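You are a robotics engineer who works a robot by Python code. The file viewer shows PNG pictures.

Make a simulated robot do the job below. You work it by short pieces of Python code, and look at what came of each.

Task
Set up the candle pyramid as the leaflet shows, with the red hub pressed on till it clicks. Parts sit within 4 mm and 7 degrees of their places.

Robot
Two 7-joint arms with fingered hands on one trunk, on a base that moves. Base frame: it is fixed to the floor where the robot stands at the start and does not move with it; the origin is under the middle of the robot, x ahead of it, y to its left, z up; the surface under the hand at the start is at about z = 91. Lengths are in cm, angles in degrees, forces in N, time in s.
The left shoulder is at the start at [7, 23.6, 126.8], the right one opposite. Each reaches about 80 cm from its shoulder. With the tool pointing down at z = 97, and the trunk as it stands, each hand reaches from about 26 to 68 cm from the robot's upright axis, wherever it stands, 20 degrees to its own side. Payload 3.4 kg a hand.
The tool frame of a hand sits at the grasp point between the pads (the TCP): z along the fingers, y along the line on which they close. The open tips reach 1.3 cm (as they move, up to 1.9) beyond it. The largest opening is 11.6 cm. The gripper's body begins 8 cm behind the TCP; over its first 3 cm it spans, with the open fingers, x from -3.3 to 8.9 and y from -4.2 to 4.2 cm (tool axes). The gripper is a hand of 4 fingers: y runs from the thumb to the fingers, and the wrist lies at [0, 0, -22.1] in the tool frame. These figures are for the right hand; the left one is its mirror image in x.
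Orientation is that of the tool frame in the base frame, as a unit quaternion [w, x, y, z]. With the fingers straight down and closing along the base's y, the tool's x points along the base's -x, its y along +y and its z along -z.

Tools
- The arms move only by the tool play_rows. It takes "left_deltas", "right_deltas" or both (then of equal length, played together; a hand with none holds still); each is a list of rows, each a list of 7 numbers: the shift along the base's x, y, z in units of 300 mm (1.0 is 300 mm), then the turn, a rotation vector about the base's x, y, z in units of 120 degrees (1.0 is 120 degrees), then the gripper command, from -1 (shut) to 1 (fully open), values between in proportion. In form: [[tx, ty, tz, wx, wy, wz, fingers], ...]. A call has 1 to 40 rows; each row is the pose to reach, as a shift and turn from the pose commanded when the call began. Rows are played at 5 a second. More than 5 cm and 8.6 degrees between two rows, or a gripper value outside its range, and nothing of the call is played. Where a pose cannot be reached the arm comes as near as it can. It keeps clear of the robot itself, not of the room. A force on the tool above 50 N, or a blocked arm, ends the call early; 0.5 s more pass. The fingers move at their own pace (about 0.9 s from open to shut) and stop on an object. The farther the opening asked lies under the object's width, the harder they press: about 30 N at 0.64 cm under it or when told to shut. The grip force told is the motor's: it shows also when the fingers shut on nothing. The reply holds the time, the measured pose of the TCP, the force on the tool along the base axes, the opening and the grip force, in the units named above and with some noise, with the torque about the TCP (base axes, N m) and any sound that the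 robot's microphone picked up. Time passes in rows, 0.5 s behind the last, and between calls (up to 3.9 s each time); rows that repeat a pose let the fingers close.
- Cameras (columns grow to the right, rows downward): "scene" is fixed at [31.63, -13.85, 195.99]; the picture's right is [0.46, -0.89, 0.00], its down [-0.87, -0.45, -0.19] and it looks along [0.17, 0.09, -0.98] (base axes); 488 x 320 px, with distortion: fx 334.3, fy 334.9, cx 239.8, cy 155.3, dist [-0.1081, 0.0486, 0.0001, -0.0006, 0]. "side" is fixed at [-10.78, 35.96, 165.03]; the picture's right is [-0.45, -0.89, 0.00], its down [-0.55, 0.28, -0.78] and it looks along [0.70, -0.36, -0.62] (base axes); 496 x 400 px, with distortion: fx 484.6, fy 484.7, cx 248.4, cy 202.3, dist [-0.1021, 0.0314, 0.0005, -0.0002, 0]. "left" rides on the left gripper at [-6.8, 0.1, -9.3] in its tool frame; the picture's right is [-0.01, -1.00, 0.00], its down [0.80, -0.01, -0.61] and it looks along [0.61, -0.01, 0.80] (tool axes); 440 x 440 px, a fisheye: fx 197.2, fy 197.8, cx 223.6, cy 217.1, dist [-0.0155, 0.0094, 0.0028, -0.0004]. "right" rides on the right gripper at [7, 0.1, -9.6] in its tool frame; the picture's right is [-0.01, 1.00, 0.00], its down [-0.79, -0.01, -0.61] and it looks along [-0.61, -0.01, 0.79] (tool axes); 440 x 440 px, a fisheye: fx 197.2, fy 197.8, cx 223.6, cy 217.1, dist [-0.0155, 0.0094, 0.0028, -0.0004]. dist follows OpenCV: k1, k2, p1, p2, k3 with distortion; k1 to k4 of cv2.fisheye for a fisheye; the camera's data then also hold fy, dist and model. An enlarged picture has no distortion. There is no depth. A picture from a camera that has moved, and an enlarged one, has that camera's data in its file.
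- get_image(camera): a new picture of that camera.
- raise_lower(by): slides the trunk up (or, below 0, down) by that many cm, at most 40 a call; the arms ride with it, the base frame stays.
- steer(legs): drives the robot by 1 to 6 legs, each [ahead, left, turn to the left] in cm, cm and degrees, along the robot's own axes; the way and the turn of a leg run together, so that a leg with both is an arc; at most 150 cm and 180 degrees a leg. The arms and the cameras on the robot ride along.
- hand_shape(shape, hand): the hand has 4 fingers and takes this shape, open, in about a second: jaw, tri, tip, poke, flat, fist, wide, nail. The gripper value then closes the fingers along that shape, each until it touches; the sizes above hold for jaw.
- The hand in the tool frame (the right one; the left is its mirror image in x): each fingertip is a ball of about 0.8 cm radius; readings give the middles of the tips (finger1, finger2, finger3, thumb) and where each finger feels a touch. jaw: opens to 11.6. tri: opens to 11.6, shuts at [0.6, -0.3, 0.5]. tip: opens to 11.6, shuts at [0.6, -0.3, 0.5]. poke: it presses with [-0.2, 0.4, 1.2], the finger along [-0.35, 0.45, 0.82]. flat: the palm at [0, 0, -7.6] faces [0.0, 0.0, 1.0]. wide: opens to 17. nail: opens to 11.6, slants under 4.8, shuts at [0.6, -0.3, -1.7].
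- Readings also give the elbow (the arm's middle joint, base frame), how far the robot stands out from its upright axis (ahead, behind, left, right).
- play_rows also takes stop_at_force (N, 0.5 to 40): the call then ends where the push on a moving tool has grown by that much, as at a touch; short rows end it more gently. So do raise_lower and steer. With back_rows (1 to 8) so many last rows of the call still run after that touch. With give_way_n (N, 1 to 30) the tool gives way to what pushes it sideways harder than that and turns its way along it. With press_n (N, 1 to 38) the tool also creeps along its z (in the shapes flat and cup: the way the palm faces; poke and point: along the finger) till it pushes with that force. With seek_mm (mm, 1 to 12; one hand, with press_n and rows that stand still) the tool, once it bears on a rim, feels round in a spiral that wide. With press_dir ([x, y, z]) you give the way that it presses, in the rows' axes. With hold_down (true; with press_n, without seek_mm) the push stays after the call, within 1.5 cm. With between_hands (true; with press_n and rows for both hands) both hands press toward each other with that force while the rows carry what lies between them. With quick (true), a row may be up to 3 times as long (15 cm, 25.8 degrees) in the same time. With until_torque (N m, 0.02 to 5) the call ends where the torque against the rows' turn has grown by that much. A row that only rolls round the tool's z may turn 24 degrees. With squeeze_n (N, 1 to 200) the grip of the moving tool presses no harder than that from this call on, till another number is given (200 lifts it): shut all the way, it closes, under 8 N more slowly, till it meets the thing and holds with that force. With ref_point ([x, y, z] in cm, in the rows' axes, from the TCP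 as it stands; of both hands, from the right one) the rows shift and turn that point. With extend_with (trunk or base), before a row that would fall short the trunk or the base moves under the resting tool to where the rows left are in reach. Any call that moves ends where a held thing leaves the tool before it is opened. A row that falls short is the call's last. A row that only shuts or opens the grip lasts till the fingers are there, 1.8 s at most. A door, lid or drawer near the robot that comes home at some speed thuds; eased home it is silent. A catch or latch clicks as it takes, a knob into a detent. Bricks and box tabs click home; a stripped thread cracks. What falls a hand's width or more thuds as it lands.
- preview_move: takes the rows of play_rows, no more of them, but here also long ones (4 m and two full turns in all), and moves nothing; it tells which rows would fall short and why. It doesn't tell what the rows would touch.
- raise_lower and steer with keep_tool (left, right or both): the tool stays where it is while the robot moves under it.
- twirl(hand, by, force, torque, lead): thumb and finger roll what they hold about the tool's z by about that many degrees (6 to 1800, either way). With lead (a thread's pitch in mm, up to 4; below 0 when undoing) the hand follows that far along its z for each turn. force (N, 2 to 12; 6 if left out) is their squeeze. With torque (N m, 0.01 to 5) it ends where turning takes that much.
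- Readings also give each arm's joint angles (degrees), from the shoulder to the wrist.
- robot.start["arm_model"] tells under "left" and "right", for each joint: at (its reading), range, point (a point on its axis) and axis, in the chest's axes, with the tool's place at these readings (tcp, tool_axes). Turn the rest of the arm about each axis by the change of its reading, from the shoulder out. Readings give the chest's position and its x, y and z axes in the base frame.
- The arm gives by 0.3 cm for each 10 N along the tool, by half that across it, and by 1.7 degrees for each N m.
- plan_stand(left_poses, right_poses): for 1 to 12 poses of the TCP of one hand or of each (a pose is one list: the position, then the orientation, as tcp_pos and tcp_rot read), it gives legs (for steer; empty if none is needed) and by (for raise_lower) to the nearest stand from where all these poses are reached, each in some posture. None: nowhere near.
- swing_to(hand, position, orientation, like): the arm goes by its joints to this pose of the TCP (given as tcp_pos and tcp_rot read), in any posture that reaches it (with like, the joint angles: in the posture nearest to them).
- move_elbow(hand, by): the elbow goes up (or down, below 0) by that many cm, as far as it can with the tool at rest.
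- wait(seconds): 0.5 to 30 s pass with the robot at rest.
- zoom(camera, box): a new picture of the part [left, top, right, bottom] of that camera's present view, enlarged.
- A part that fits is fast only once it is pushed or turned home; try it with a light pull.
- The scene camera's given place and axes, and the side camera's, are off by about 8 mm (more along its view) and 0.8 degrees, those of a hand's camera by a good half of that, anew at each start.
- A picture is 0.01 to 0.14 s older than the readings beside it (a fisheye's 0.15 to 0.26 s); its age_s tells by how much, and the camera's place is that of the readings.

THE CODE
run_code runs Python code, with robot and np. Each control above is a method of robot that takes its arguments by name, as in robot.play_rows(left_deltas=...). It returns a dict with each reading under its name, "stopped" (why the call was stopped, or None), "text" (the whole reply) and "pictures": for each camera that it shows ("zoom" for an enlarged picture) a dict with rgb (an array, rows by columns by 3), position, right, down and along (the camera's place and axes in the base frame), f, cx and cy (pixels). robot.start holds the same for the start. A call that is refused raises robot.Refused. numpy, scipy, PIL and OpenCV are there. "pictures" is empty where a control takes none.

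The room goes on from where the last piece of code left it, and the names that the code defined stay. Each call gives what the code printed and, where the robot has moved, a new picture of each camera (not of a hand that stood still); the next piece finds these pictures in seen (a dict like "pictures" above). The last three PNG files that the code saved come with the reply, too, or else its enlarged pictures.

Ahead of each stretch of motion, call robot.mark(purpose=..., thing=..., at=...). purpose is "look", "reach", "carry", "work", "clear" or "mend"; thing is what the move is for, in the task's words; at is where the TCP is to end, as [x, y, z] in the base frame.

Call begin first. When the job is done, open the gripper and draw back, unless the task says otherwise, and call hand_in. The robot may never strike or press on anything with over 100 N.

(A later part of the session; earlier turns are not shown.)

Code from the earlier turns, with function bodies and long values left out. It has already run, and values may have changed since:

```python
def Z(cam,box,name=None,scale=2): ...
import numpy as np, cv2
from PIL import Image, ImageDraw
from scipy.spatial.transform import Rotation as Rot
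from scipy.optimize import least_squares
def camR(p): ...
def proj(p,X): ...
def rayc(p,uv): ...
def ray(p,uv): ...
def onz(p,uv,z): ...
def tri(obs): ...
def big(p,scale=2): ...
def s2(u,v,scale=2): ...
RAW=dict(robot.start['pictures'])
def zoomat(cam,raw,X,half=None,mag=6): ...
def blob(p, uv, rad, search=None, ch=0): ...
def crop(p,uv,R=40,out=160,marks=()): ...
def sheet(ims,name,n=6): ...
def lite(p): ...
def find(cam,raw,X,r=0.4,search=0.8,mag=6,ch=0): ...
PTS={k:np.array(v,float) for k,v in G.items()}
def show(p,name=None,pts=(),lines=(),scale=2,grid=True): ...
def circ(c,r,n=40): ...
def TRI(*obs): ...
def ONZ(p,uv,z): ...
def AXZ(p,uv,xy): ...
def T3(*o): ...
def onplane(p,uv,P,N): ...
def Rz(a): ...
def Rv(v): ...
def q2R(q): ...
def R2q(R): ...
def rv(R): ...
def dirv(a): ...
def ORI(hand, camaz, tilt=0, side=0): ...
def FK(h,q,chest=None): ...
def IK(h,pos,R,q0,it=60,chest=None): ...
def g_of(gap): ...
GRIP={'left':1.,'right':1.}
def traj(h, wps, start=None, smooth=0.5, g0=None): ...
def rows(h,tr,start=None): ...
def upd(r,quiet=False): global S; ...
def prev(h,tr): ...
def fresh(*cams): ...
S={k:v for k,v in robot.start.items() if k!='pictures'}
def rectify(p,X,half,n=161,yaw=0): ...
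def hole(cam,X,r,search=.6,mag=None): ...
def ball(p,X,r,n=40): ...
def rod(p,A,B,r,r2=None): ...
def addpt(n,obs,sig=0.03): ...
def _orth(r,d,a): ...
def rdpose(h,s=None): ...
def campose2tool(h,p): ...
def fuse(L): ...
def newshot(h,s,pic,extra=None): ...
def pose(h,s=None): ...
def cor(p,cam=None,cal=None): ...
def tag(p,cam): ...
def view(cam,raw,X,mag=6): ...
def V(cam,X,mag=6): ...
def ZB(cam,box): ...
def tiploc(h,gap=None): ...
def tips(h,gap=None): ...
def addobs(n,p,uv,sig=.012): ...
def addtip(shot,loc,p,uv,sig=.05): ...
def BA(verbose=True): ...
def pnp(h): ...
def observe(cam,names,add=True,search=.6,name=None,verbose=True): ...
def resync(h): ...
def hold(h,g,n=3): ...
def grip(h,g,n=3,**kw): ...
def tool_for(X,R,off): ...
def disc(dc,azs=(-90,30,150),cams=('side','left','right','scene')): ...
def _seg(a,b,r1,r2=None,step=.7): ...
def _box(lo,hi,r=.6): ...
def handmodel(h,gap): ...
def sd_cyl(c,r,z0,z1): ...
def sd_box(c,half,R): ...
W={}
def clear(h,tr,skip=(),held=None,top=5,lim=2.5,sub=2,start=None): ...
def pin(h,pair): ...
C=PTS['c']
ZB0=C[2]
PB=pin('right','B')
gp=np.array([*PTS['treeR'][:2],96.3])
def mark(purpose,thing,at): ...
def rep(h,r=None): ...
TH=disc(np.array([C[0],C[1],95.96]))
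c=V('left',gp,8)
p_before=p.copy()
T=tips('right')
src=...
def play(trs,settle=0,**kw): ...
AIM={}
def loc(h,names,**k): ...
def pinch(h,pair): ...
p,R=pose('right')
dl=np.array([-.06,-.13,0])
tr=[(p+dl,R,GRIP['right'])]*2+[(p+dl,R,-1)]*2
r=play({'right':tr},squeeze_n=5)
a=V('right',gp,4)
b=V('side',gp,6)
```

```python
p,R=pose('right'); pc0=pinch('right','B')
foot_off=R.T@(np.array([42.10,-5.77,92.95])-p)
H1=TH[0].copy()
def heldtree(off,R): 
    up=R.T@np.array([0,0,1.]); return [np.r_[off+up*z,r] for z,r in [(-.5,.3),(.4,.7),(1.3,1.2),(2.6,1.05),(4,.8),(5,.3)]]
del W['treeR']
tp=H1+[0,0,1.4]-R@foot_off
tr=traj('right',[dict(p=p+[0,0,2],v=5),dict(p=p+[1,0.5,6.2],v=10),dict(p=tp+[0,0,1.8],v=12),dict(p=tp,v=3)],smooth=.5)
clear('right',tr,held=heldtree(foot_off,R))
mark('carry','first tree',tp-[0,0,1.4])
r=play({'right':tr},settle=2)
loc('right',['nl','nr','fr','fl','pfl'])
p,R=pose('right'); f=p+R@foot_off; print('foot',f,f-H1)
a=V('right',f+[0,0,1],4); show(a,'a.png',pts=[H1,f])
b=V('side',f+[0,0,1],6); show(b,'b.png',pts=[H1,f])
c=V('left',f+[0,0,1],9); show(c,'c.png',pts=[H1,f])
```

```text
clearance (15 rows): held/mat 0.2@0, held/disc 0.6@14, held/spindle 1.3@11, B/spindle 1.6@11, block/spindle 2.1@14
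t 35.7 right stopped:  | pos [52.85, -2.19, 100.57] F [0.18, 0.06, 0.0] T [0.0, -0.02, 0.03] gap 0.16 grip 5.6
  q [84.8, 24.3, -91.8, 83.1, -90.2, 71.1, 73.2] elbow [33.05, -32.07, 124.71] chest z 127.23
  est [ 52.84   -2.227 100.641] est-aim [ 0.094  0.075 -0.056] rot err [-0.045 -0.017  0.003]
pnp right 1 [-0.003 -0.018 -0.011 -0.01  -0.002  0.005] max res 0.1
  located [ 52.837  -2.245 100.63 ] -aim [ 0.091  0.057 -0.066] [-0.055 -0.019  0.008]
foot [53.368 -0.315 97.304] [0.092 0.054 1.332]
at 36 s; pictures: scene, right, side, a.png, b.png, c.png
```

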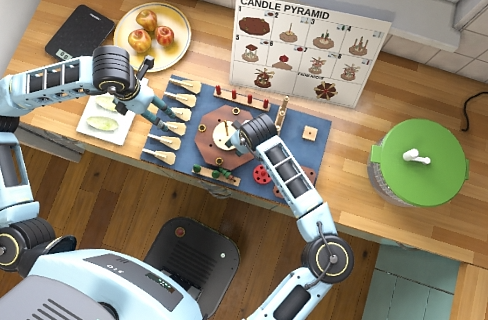

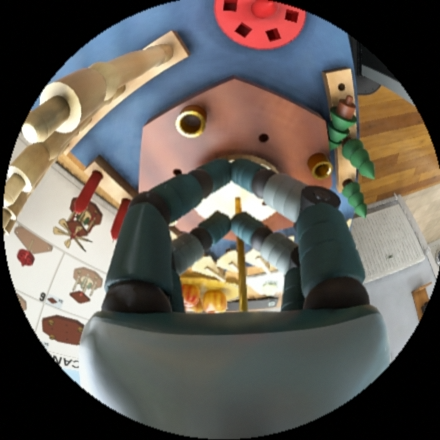

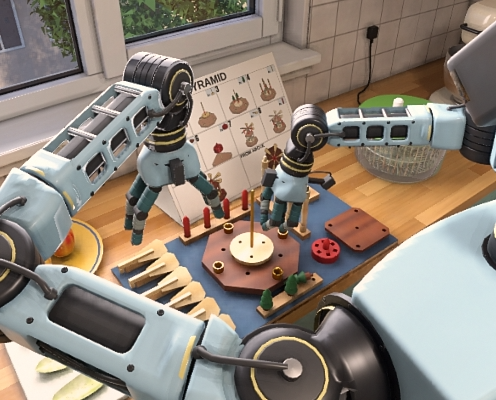

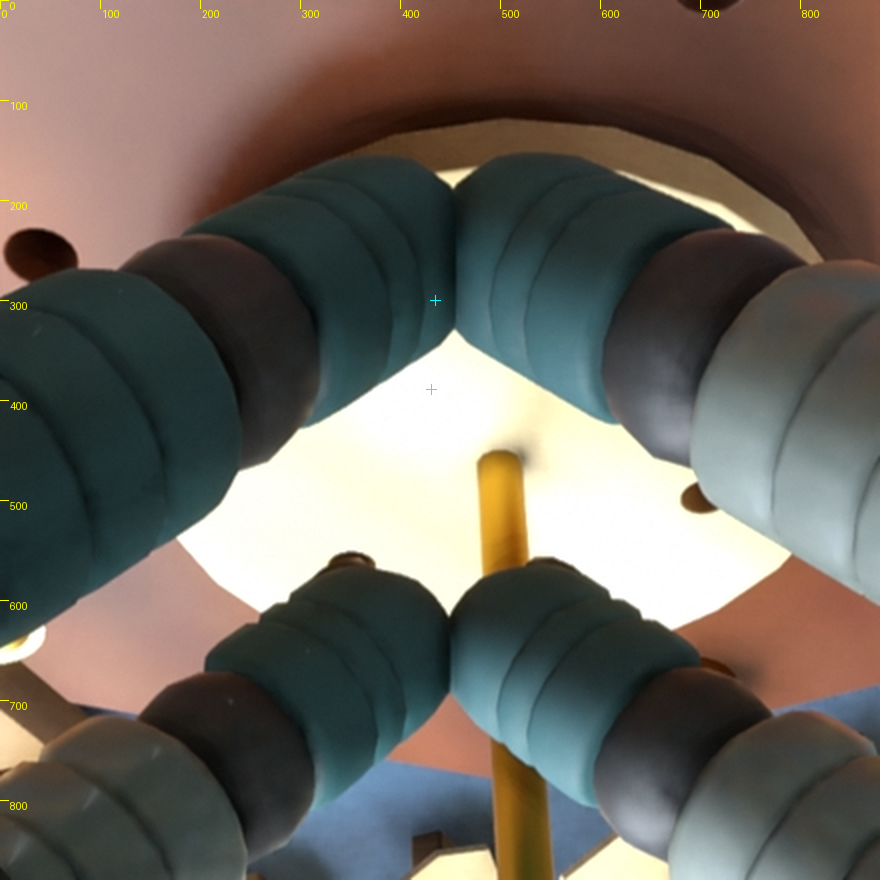

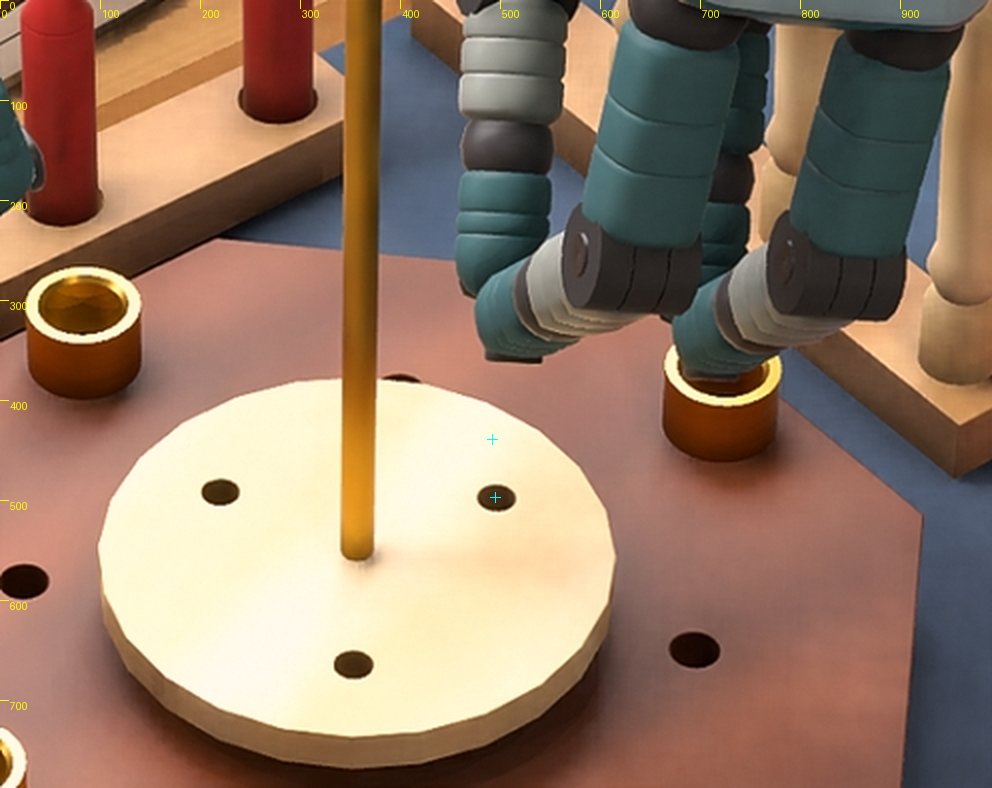

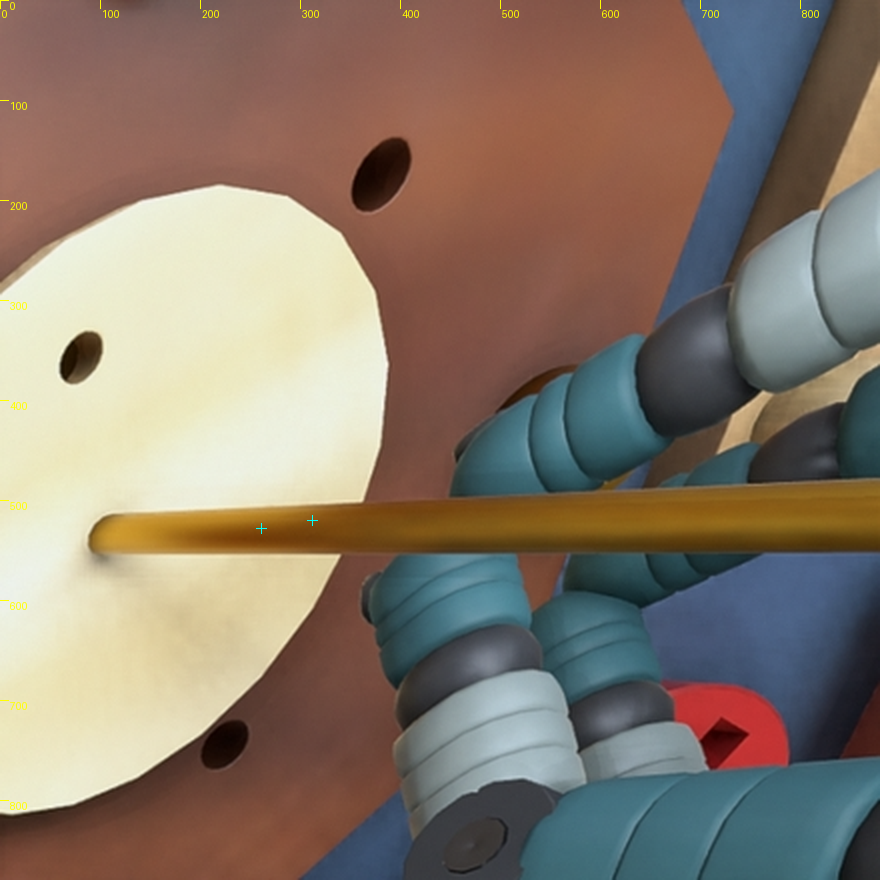

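```python
X=np.array([42.3,-1,94])
a=V('right',X,5); show(a,'a.png'); fa=a
b=V('side',X,6); show(b,'b.png'); fb=b
c=V('scene',X,6); show(c,'c.png'); fc=c
print(r['text'])
```

```text
time: 35.7
left_tcp_pos: [45.21, 19.98, 116.67]
left_tcp_rot: [-0.001, -0.001, 1.0, -0.001]
left_contact_force: [0.4, -0.5, -0.1]
left_mean force: [0.05, -0.14, 0.01]
left_wrist_torque: [0.0, 0.01, 0.03]
left_finger_gap: 11.61
left_gripper_force: 0.1
left_shape: jaw
left_fingertips: [[-1.86, 6.65, 0.51], [1.95, 6.61, 0.48], [1.91, -6.6, 0.49], [-1.89, -6.64, 0.47]]
left_joint angles: [103.0, 50.7, -84.8, 105.2, -77.9, 102.4, -33.8]
left_elbow: [26.02, 43.2, 131.94]
right_tcp_pos: [52.85, -2.19, 100.57]
right_tcp_rot: [0.103, -0.604, 0.787, 0.078]
right_contact_force: [0.1, 0.5, 0.3]
right_mean force: [0.18, 0.06, 0.0]
right_wrist_torque: [0.0, -0.02, 0.03]
right_finger_gap: 0.16
right_gripper_force: 5.6
right_shape: tri
right_fingertips: [[1.92, 0.66, 0.41], [-1.88, 0.79, 0.23], [-1.92, -0.71, 0.26], [1.8, -0.49, 0.44]]
right_joint angles: [84.8, 24.3, -91.8, 83.1, -90.2, 71.1, 73.2]
right_elbow: [33.05, -32.07, 124.71]
right joints allow a turn about the tool's z of: [100.0, -240.0]
trunk travel left (down, up): [-77.5, 16.5]
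robot x, y, heading: [-0.52, -0.13, 0.3]
stands out: [58.2, 26.3, 49.7, 38.6]
chest position: [0.52, 0.11, 127.23]
chest axes: [[1.0, 0.0, -0.0032], [0.0, 1.0, -0.0006], [0.0032, 0.0006, 1.0]]
at 36 s; pictures: a.png, b.png, c.png
```

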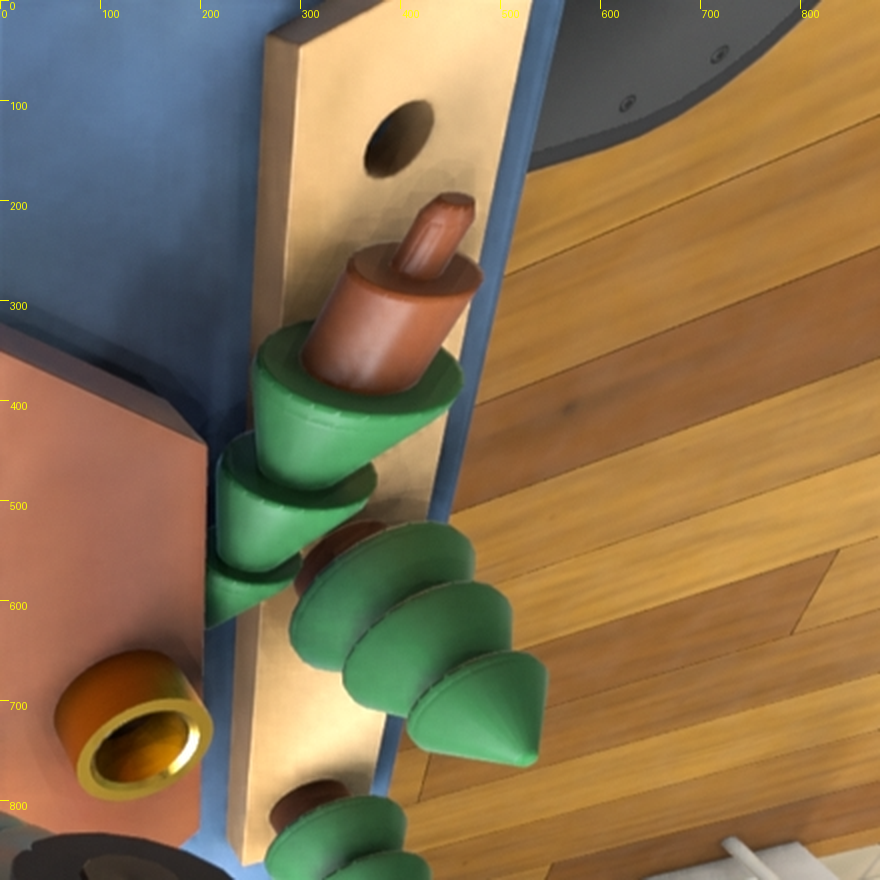

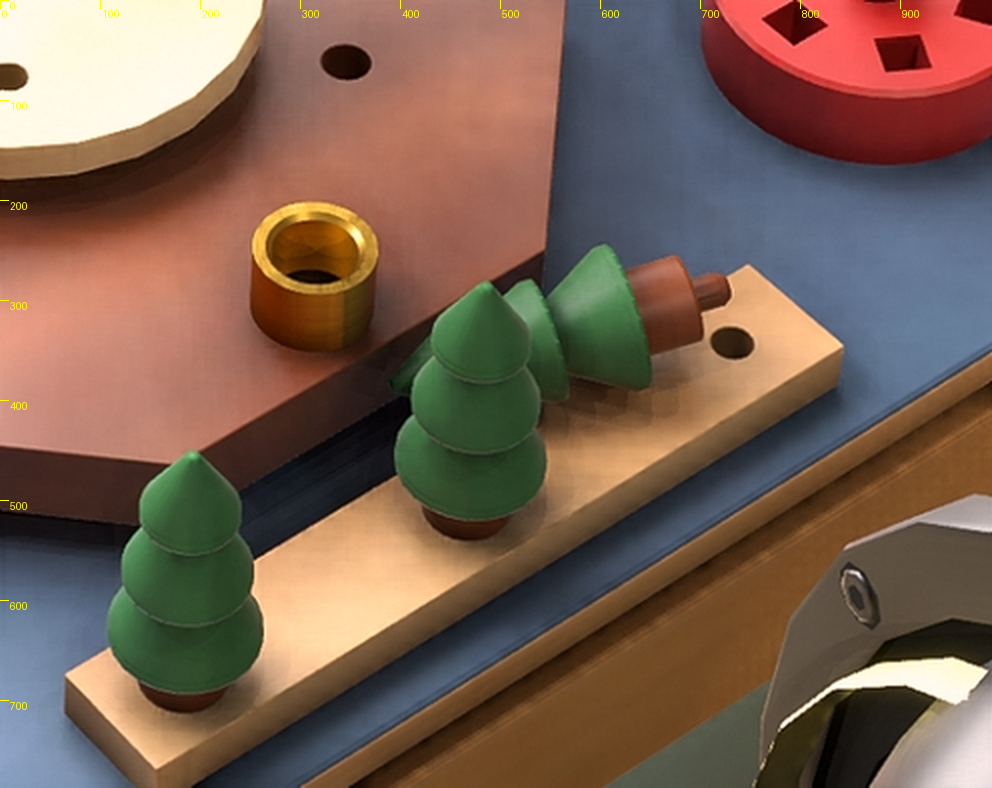

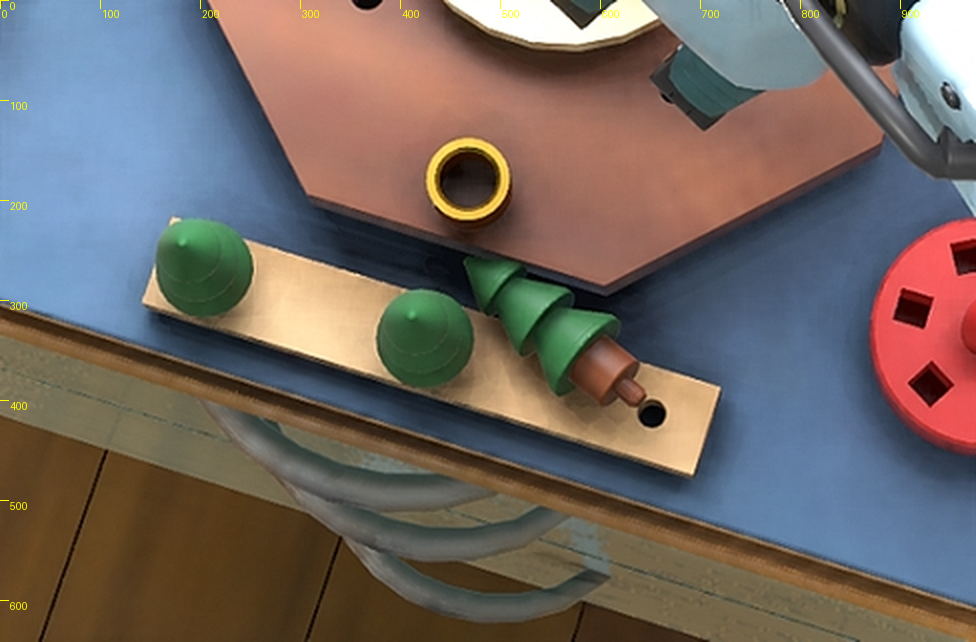

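```python
src = r'''
from scipy.spatial import cKDTree
def axR(u):
    u=np.array(u,float)/np.linalg.norm(u); a=np.cross([0,0,1.],u); s=np.linalg.norm(a)
    return np.eye(3) if s<1e-9 else Rot.from_rotvec(a/s*np.arctan2(s,u[2])).as_matrix()
def lathe(prof,step=.08,n=72):
    a=np.linspace(0,2*np.pi,n,endpoint=False); rings=[]
    for (z0,r0),(z1,r1) in zip(prof[:-1],prof[1:]):
        k=max(int(abs(z1-z0)/step),1)
        for s in np.linspace(0,1,k+1): r=r0+(r1-r0)*s; rings.append(np.stack([r*np.cos(a),r*np.sin(a),0*a+z0+(z1-z0)*s],1))
    parts=[np.vstack([np.stack([r*np.cos(a),r*np.sin(a),0*a+z],1) for z,r in (A,B)]) for A,B in zip(prof[:-1],prof[1:]) if abs(A[0]-B[0])>1e-6]
    return dict(pts=np.vstack(rings),parts=parts,free=[0,1,2,3,4])
def polymodel(parts,step=.06):
    from scipy.spatial import ConvexHull
    P=[]
    for v in parts:
        v=np.array(v,float); h=ConvexHull(v)
        for i,(s,nb) in enumerate(zip(h.simplices,h.neighbors)):
            for j in range(3):
                if nb[j]>i and h.equations[i,:3]@h.equations[nb[j],:3]<.9999:
                    a,b=v[np.delete(s,j)]; P.append(a+(b-a)*np.linspace(0,1,max(int(np.linalg.norm(b-a)/step),1)+1)[:,None])
    return dict(pts=np.vstack(P),parts=[np.array(v,float) for v in parts],free=[0,1,2,3,4,5])
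def outline(q,shape,M,t,R):
    k=3; m=np.zeros((shape[0]*k,shape[1]*k),np.uint8)
    for v in M['parts']:
        uv=(proj(q,v@R.T+t)+.5)*k-.5
        cv2.fillConvexPoly(m,cv2.convexHull(np.round(uv*16).astype(np.int32)),255,cv2.LINE_8,4)
    cs,_=cv2.findContours(m,cv2.RETR_LIST,cv2.CHAIN_APPROX_NONE)
    U=[];N=[]
    for c in cs:
        c=c[:,0].astype(float)
        if len(c)<30: continue
        tg=np.roll(c,-7,0)-np.roll(c,7,0); L=np.linalg.norm(tg,axis=1); n=np.stack([-tg[:,1],tg[:,0]],1)/np.maximum(L,1e-6)[:,None]
        ok=(L>13)&(np.arange(len(c))%6==0); U.append((c[ok]+.5)/k-.5); N.append(n[ok])
    if not U: return np.zeros((0,3)),np.zeros((0,2)),m
    U=np.vstack(U); N=np.vstack(N); uv=proj(q,M['pts']@R.T+t); d,i=cKDTree(uv).query(U)
    ok=(d<1.2)&(U[:,0]>8)&(U[:,1]>8)&(U[:,0]<shape[1]-9)&(U[:,1]<shape[0]-9)
    # outward normals, and the outermost model point near each
    o=np.clip(np.round((U+N*1.5+.5)*k-.5).astype(int),0,[m.shape[1]-1,m.shape[0]-1]); N[m[o[:,1],o[:,0]]>0]*=-1
    _,ii=cKDTree(uv).query(U,k=6); i=ii[np.arange(len(U)),np.argmax(np.einsum('nkj,nj->nk',uv[ii],N),1)]
    return M['pts'][i[ok]],N[ok],m
def handspheres(hands=('left','right')):
    L=[]
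    for h in hands:
        p,R=pose(h); M=handmodel(h,S[h+'_finger_gap']); ft=np.array(S[h+'_fingertips'])
        for n,g in(('A',ft[0,1]-ft[3,1]),('B',ft[1,1]-ft[2,1])): M[n]=handmodel(h,max(g-1.6,-.3))[n]
        v=np.vstack([M[n] for n in('A','B','palm','wrist')]); L.append(np.c_[v[:,:3]@R.T+p,v[:,3]])
    return np.vstack(L)
def visible(q,X,sph,marg=.12,skip=()):
    o=q['position']; D=X-o; L=np.linalg.norm(D,axis=1); D/=L[:,None]; c=sph[:,:3]-o; t=D@c.T
    d2=(c*c).sum(1)[None]-t*t; vis=~((d2<(sph[:,3]+marg)[None]**2)&(t>2.5)&(t<L[:,None]+.3)).any(1)
    for w,f in W.items():
        if w in skip or w in('mat','base','blades','leaflet','spinner','fruit'): continue
        for s in np.arange(.6,16,.3): vis&=f(X-D*s)>.05
    return vis
def fitpose(M,t,R,pics,rng=(.3,.2,.1,.06),skip=(),name=None,prior=(.4,5),color=None,free=None,verbose=True,sel=None,scale=2):
    t=np.array(t,float); t0=t.copy(); R0_=R.copy(); sph=handspheres(); Q=[cor(p) for p in pics]; free=free or M['free']
    G=[cv2.GaussianBlur(cv2.cvtColor(p['rgb'].astype(np.float32)/255,cv2.COLOR_RGB2Lab),(0,0),.8) for p in pics]
    for rg in rng:
        D=[]
        for q,g,p in zip(Q,G,pics):
            X,N,_=outline(q,g.shape,M,t,R)
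            if len(X):
                v=visible(q,X@R.T+t,sph,skip=skip)
                if sel is not None: v&=sel(X)
                X=X[v]; N=N[v]
            if len(X)==0: D.append(None); continue
            uv=proj(q,X@R.T+t); k=q['f']/((t-q['position'])@camR(q)[:,2]); w=max(rg*k,2.); s=np.arange(-w-1,w+1.01,.25)
            P=(uv[:,None]+N[:,None]*s[None,:,None]).astype(np.float32); I=cv2.remap(g,P[...,0],P[...,1],cv2.INTER_LINEAR)
            E=np.linalg.norm(I[:,8:]-I[:,:-8],axis=2); s=s[4:-4]
            if color is not None: E=E*(.15+color(I[:,:-8]))
            j=np.argmax(E*np.exp(-.5*(s/w)**2),1); e=E[np.arange(len(j)),j]; ok=(e>4)&(j>0)&(j<len(s)-1)
            D.append((q,X[ok],N[ok],(uv+N*s[j][:,None])[ok],k,np.minimum(e[ok]/12,1)))
        def f(x,split=False):
            v=np.zeros(6); v[free]=x; Rn=R@Rv(v[3:]); tn=t+v[:3]
            out=[((proj(d[0],d[1]@Rn.T+tn)-d[3])*d[2]).sum(1)/d[4]*d[5]/.03 for d in D if d is not None and len(d[1])]
            if split: return out,tn,Rn
            return np.concatenate(out+[(tn-t0)/prior[0],rv(Rn@R0_.T)/prior[1]])
        s_=least_squares(f,np.zeros(len(free)),loss='cauchy',f_scale=max(rg/.1,.7)); out,t,R=f(s_.x,True)
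    if verbose: print('fit',t,'axis',R[:,2],'tilt %.1f'%np.degrees(np.arccos(np.clip(R[2,2],-1,1))),'n',[len(o) for o in out],'med',[round(float(np.median(np.abs(o))*.03),3) for o in out])
    if name:
        ims=[]
        for q,p,d in zip(Q,pics,D):
            im=np.array(big(p,scale)); X,N,_=outline(q,p['rgb'].shape,M,t,R)
            if len(X):
                uv=(proj(q,X@R.T+t)+.5)*scale-.5
                for u in uv: cv2.circle(im,(int(round(u[0])),int(round(u[1]))),1,(255,0,255),-1)
                if d is not None and len(d[1]):
                    for u in (proj(q,d[1]@R.T+t)+.5)*scale-.5: cv2.circle(im,(int(round(u[0])),int(round(u[1]))),1,(0,255,255),-1)
                lo=np.maximum(uv.min(0)-70,0).astype(int); hi=(uv.max(0)+70).astype(int); im=im[lo[1]:hi[1],lo[0]:hi[0]]
            ims.append(im)
        H=max(a.shape[0] for a in ims); Image.fromarray(np.hstack([np.pad(a,((0,H-a.shape[0]),(0,4),(0,0))) for a in ims])).save(name)
    return t,R
GREEN=lambda I:(I[...,1]<-8)*1.
'''
open('/workdir/lib.py','a').write(src); exec(src)
tip_,_=TRI((fa,(457,203)),(fb,(726,289)),(fc,(639,399))); ft_,_=TRI((fa,(416,270)),(fc,(621,383))); ap_,_=TRI((fb,(391,388)),(fc,(467,261)))
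print(tip_,ft_,ap_,np.linalg.norm(tip_-ft_),np.linalg.norm(ap_-ft_))
TREEP=[(-.8,.18),(-.6,.28),(0,.28),(0,.75),(1.2,.75),(1.2,1.24),(1.35,1.24),(2.6,.55),(2.6,1.05),(2.72,1.05),(4.0,.42),(4.0,.81),(4.12,.81),(5.35,.08)]
TREE=lathe(TREEP)
ft,fR=fitpose(TREE,ft_,axR(ap_-tip_),[fa,fb,fc],name='a.png')
```

```text
[42.158 -5.415 94.506] [42.346 -4.794 94.47 ] [43.41   0.282 93.613] 0.6498898896825571 5.256771625411275
fit [42.318 -4.852 94.414] axis [ 0.208  0.968 -0.141] tilt 98.1 n [217, 120, 130] med [0.007, 0.007, 0.011]
at 36 s; pictures: a.png
```

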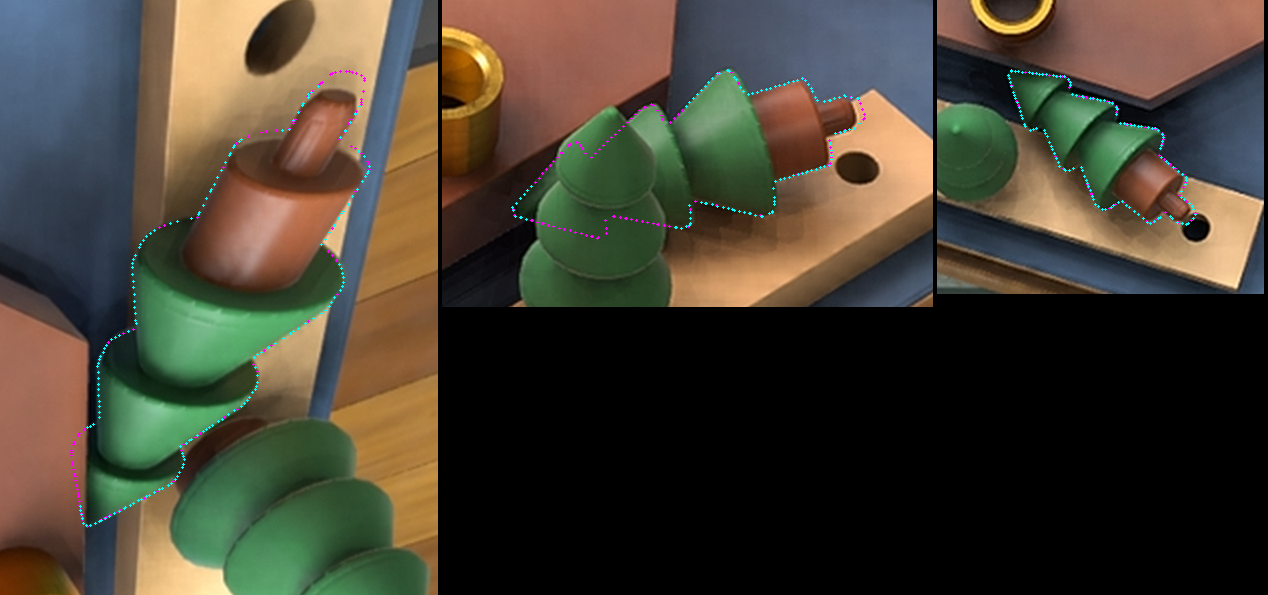

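```python
TREEP=[(-.62,.17),(-.47,.265),(0,.265),(0,.73),(1.2,.73),(1.2,1.24),(1.35,1.24),(2.6,.55),(2.6,1.05),(2.72,1.05),(4.0,.42),(4.0,.81),(4.12,.81),(5.35,.08)]
TREE=lathe(TREEP)
TP={}
for k in ['treeL','treeM']:
    X=PTS[k]-[0,0,5.33]; pics=[V(c,X+[0,0,2.5],6) for c in ['side','scene','left','right']]
    TP[k]=fitpose(TREE,X,np.eye(3),pics,skip=[k],name='a.png' if k=='treeL' else 'b.png')[0]
def sd_sph(L):
    L=np.array(L); return lambda P:(np.linalg.norm(P[:,None]-L[None,:,:3],axis=2)-L[None,:,3]).min(1)
def sd_tree(t,u=(0,0,1)): return sd_sph([np.r_[np.array(t)+np.array(u)*z,r] for z,r in [(-.35,.3),(.3,.8),(1.3,1.24),(2.7,1.05),(4.05,.81),(5,.3)]])
W['fallen']=sd_tree(ft,fR[:,2]); W['treeL']=sd_tree(TP['treeL']); W['treeM']=sd_tree(TP['treeM'])
W['track']=sd_box([*TP['treeM'][:2],92.5],[1.2,7.5,.45],Rz(10))
def sd_oct(c,a,z0,z1):
    N=np.array([dirv(10+45*i)[:2] for i in range(8)])
    def f(P):
        x=((P[:,:2]-c[:2])@N.T).max(1)-a; b=np.maximum(z0-P[:,2],P[:,2]-z1)
        return np.hypot(np.maximum(x,0),np.maximum(b,0))+np.minimum(np.maximum(x,b),0)
    return f
X=ONZ(fc,(607,284),ZB0); print('oct corner',X-C,np.linalg.norm((X-C)[:2])*np.cos(np.pi/8))
W['base']=sd_oct(C,9.55,92,ZB0)
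Rt=ORI('right',215,12); gp=TP['treeL']+[0,0,2.07]; tp=gp-Rt@PB
p,R=pose('right')
tr=traj('right',[dict(p=p+[-3,-1,2],g=-.7,v=10),dict(p=[43,-.5,104.5],R=ORI('right',230,13),g=g_of(3.6),v=14),dict(p=tp+[0,0,5.5],R=Rt,v=12),dict(p=tp+[0,0,.5],v=5)])
clear('right',tr,top=8); clear('right',[(tp,Rt,g_of(3.2))],start=(tp,Rt)); prev('right',tr)
```

```text
fit [40.063  6.083 92.939] axis [ 0.002 -0.002  1.   ] tilt 0.2 n [145, 72, 116, 214] med [0.008, 0.012, 0.011, 0.007]
fit [41.077  0.189 92.944] axis [-0.001  0.004  1.   ] tilt 0.3 n [143, 70, 108, 204] med [0.009, 0.012, 0.012, 0.007]
oct corner [-8.749 -5.696  0.   ] 9.64490807141021
clearance (16 rows): A/treeM 0.5@15, B/treeL 0.8@15, B/treeM 0.9@15, B/base 1.1@15, A/track 1.2@15, B/spindle 1.6@0, B/track 1.7@15, A/mat 1.8@15
clearance (1 rows): A/treeM 0.4@0, B/treeL 0.5@0, B/treeM 0.8@0, A/track 0.9@0, B/base 1.0@0
16 rows; every row is in reach
at 36 s; pictures: scene, side, a.png, b.png
```

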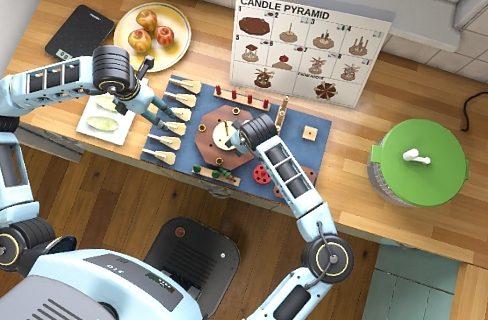

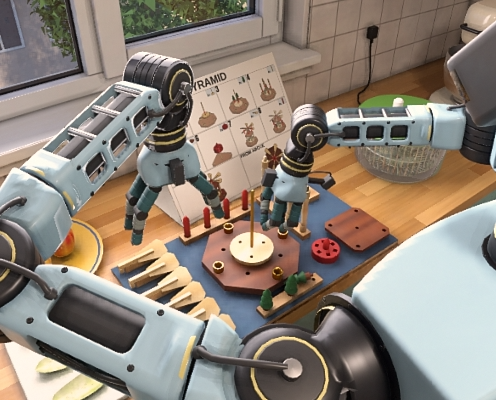

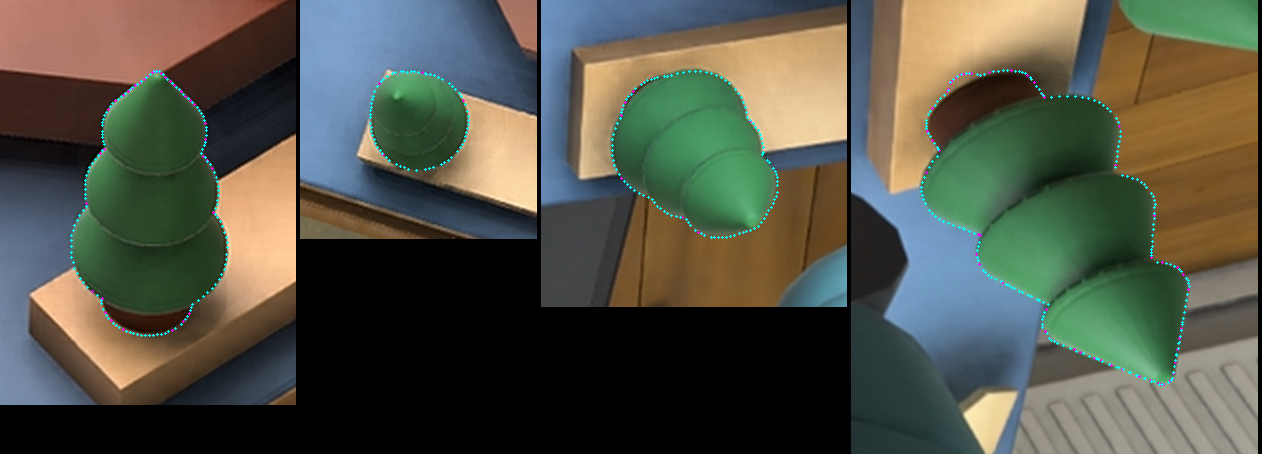

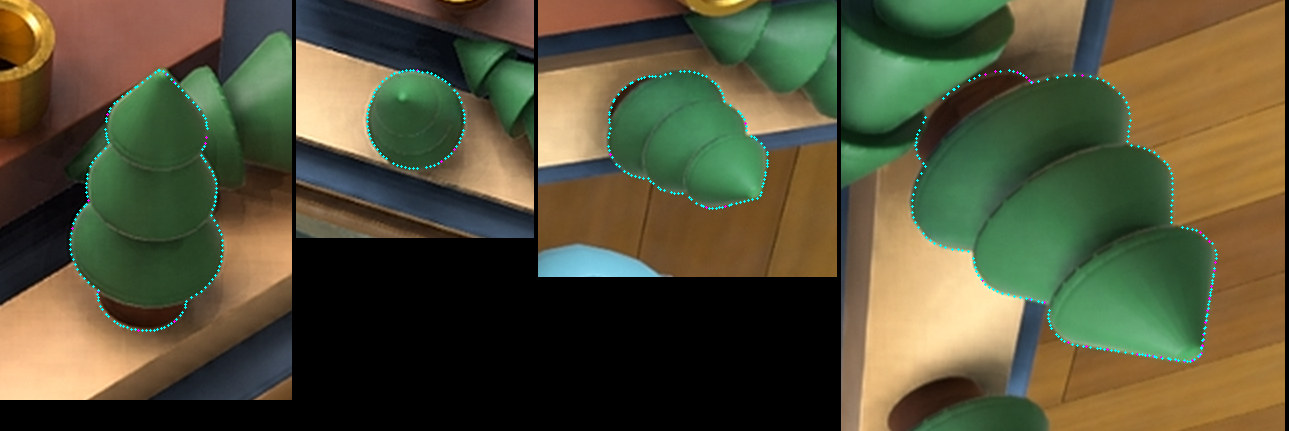

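```python
Rt=ORI('right',205,12); tp=gp-Rt@PB
tr=traj('right',[dict(p=p+[-3,-1,2],g=-.7,v=10),dict(p=[43,-.5,104.5],R=ORI('right',228,13),g=g_of(3.6),v=14),dict(p=tp+[0,0,5.5],R=Rt,v=12),dict(p=tp+[0,0,.5],v=5)])
clear('right',tr,top=6)
mark('reach','left tree',tp)
r=play({'right':tr},settle=2)
loc('right',['nl','nr','fl','fr','pnl','pfl','pc'])
print('pinch-gp',pinch('right','B')-gp)
pics=[V(c,gp,6 if c!='right' else 4) for c in ['side','scene','left','right']]
t_,R_=fitpose(TREE,TP['treeL'],np.eye(3),pics[3:],skip=['treeL'],name='b.png',free=[0,1,2],color=GREEN)
T=tips('right'); show(pics[3],'a.png',pts=[PTS['treeL']],lines=[ball(pics[3],X,.8) for X in T])
show(pics[0],'c.png',pts=[PTS['treeL']],lines=[ball(pics[0],X,.8) for X in T])
```

```text
clearance (17 rows): B/treeM 0.6@16, B/treeL 0.8@16, A/treeM 1.5@16, B/base 1.5@16, A/track 1.6@16, B/spindle 1.6@0
t 40.3 right stopped:  | pos [38.27, 5.24, 95.63] F [-0.19, -0.08, -0.09] T [-0.04, 0.01, 0.0] gap 3.56 grip 0.0
  q [82.3, 12.6, -101.4, 106.5, -112.8, 75.9, 163.1] elbow [33.98, -26.67, 123.47] chest z 127.53
  est [38.316  5.184 95.558] est-aim [ 0.008 -0.08  -0.02 ] rot err [0.049 0.037 0.069]
pnp right 1 [-0.005  0.032  0.006  0.004 -0.005  0.03 ] max res 0.2
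  located [38.311  5.217 95.564] -aim [ 0.004 -0.048 -0.014] [0.053 0.031 0.099]
pinch-gp [ 0.002 -0.045  0.486]
fit [40.134  6.094 92.9  ] axis [0. 0. 1.] tilt 0.0 n [204] med [0.01]
at 40 s; pictures: scene, right, side, b.png, a.png, c.png
```

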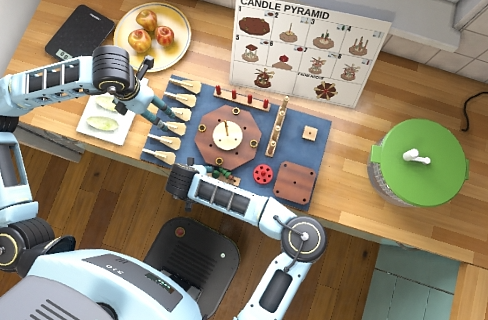

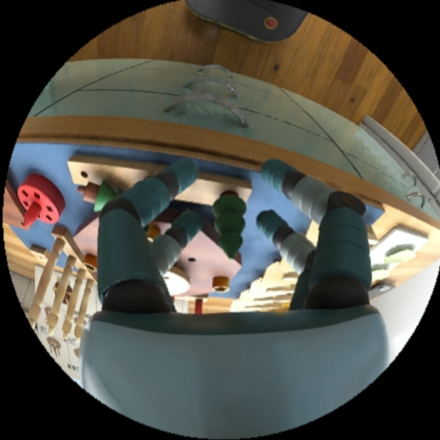

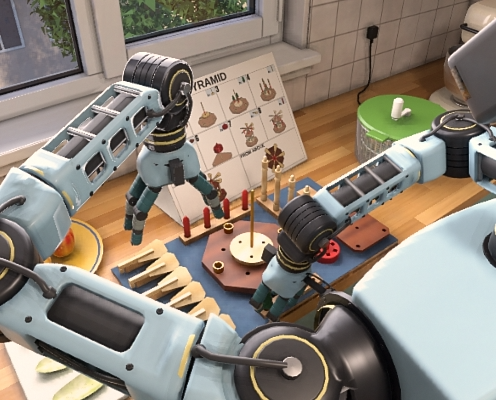

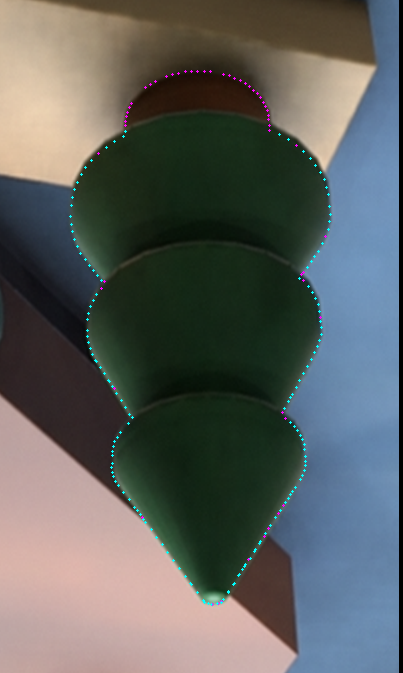

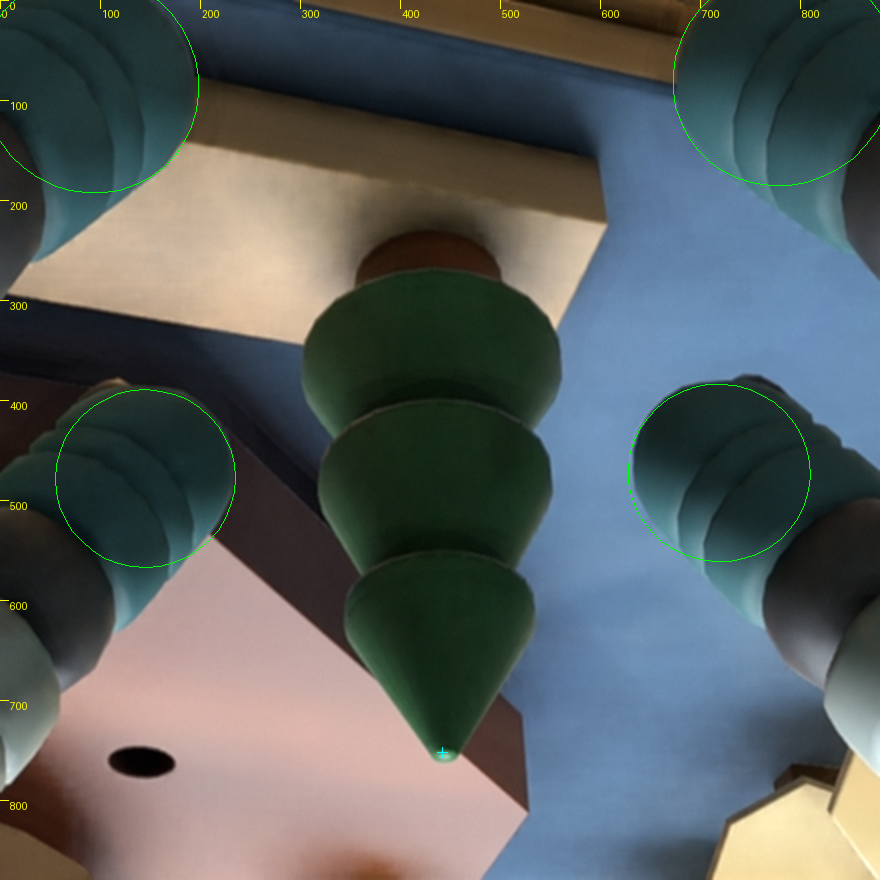

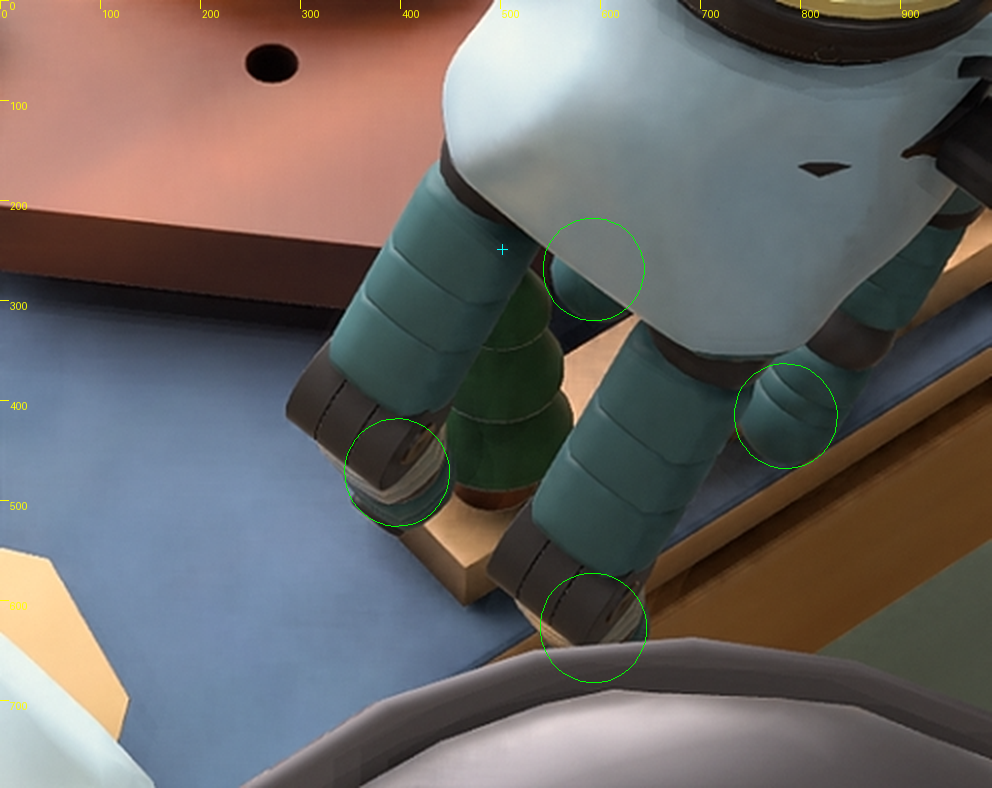

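```python
p,R=pose('right'); dl=gp+[.03,.01,-.01]-pinch('right','B')
tr=traj('right',[dict(p=p+dl,g=g_of(3.0),t=.3)],smooth=.1); tr+=[(tr[-1][0],R,tr[-1][2])]+[(tr[-1][0],R,-1)]*2
r=play({'right':tr},squeeze_n=6); print(r['right_fingertips'])
def inhand(h,M,t,R,cams,skip,name,mag=4,**k):
    pics=[V(c,t+R[:,2]*2.5,6 if c!=h else mag) for c in cams]
    t_,R_=fitpose(M,t,R,pics,skip=skip,name=name,**k); p,Rh=pose(h)
    print('  in tool: origin',Rh.T@(t_-p),'axis',Rh.T@R_[:,2]); return t_,R_
t_,R_=inhand('right',TREE,TP['treeL'],np.eye(3),['right','side','left'],['treeL'],'a.png',color=GREEN)
print('  pinch rel',R_.T@(pinch('right','B')-t_))
mark('carry','left tree',tp+[0,0,.35])
p,R=pose('right')
r=play({'right':[(p+[0,0,.2],R,-1),(p+[0,0,.35],R,-1)]},settle=3); print(r['right_fingertips'])
t_,R_=inhand('right',TREE,t_+[0,0,.3],R_,['right','side','left'],['treeL'],'b.png',color=GREEN)
print('  pinch rel',R_.T@(pinch('right','B')-t_))
a=V('right',gp,4); show(a,'c.png')
```

```text
t 46.3 right stopped:  | pos [38.3, 5.16, 95.12] F [-0.03, -0.01, 0.03] T [-0.02, 0.06, 0.02] gap 0.56 grip 6.0
  q [81.7, 12.4, -101.8, 106.2, -113.4, 75.5, 163.2] elbow [33.72, -26.85, 122.94] chest z 127.53
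  | right_touch: [-, [-1.97, 0.97, 0.5], [-1.84, -1.02, 0.44], -]
  est [38.334  5.245 95.077] est-aim [-0.005 -0.027  0.009] rot err [-0.025  0.046 -0.036]
[[2.01, 0.65, 0.39], [-1.91, 1.51, 0.42], [-1.95, -1.51, 0.43], [1.78, -0.6, 0.41]]
fit [40.099  6.015 92.952] axis [0.011 0.012 1.   ] tilt 0.9 n [145, 23, 74] med [0.009, 0.004, 0.011]
  in tool: origin [-1.443 -0.052  2.477] axis [-0.221  0.007 -0.975]
  pinch rel [-0.033  0.027  2.054]
t 47.4 right stopped:  | pos [38.42, 5.26, 95.32] F [-0.13, -0.02, -0.47] T [0.0, -0.02, 0.01] gap 0.56 grip 6.1
  q [82.0, 12.5, -101.5, 106.3, -113.1, 75.7, 163.0] elbow [34.07, -26.9, 123.05] chest z 127.53
  | right_touch: [-, [-1.86, 1.03, 0.48], [-1.83, -1.0, 0.44], -]
  est [38.349  5.235 95.39 ] est-aim [ 0.015 -0.01  -0.037] rot err [-0.008  0.02  -0.01 ]
[[2.01, 0.65, 0.39], [-1.91, 1.51, 0.42], [-1.95, -1.51, 0.43], [1.78, -0.6, 0.41]]
fit [40.142  5.986 93.228] axis [0.017 0.019 1.   ] tilt 1.4 n [137, 21, 80] med [0.01, 0.008, 0.011]
  in tool: origin [-1.454 -0.081  2.517] axis [-0.229  0.011 -0.973]
  pinch rel [-0.074  0.03   2.091]
at 47 s; pictures: scene, right, side, a.png, b.png, c.png
```

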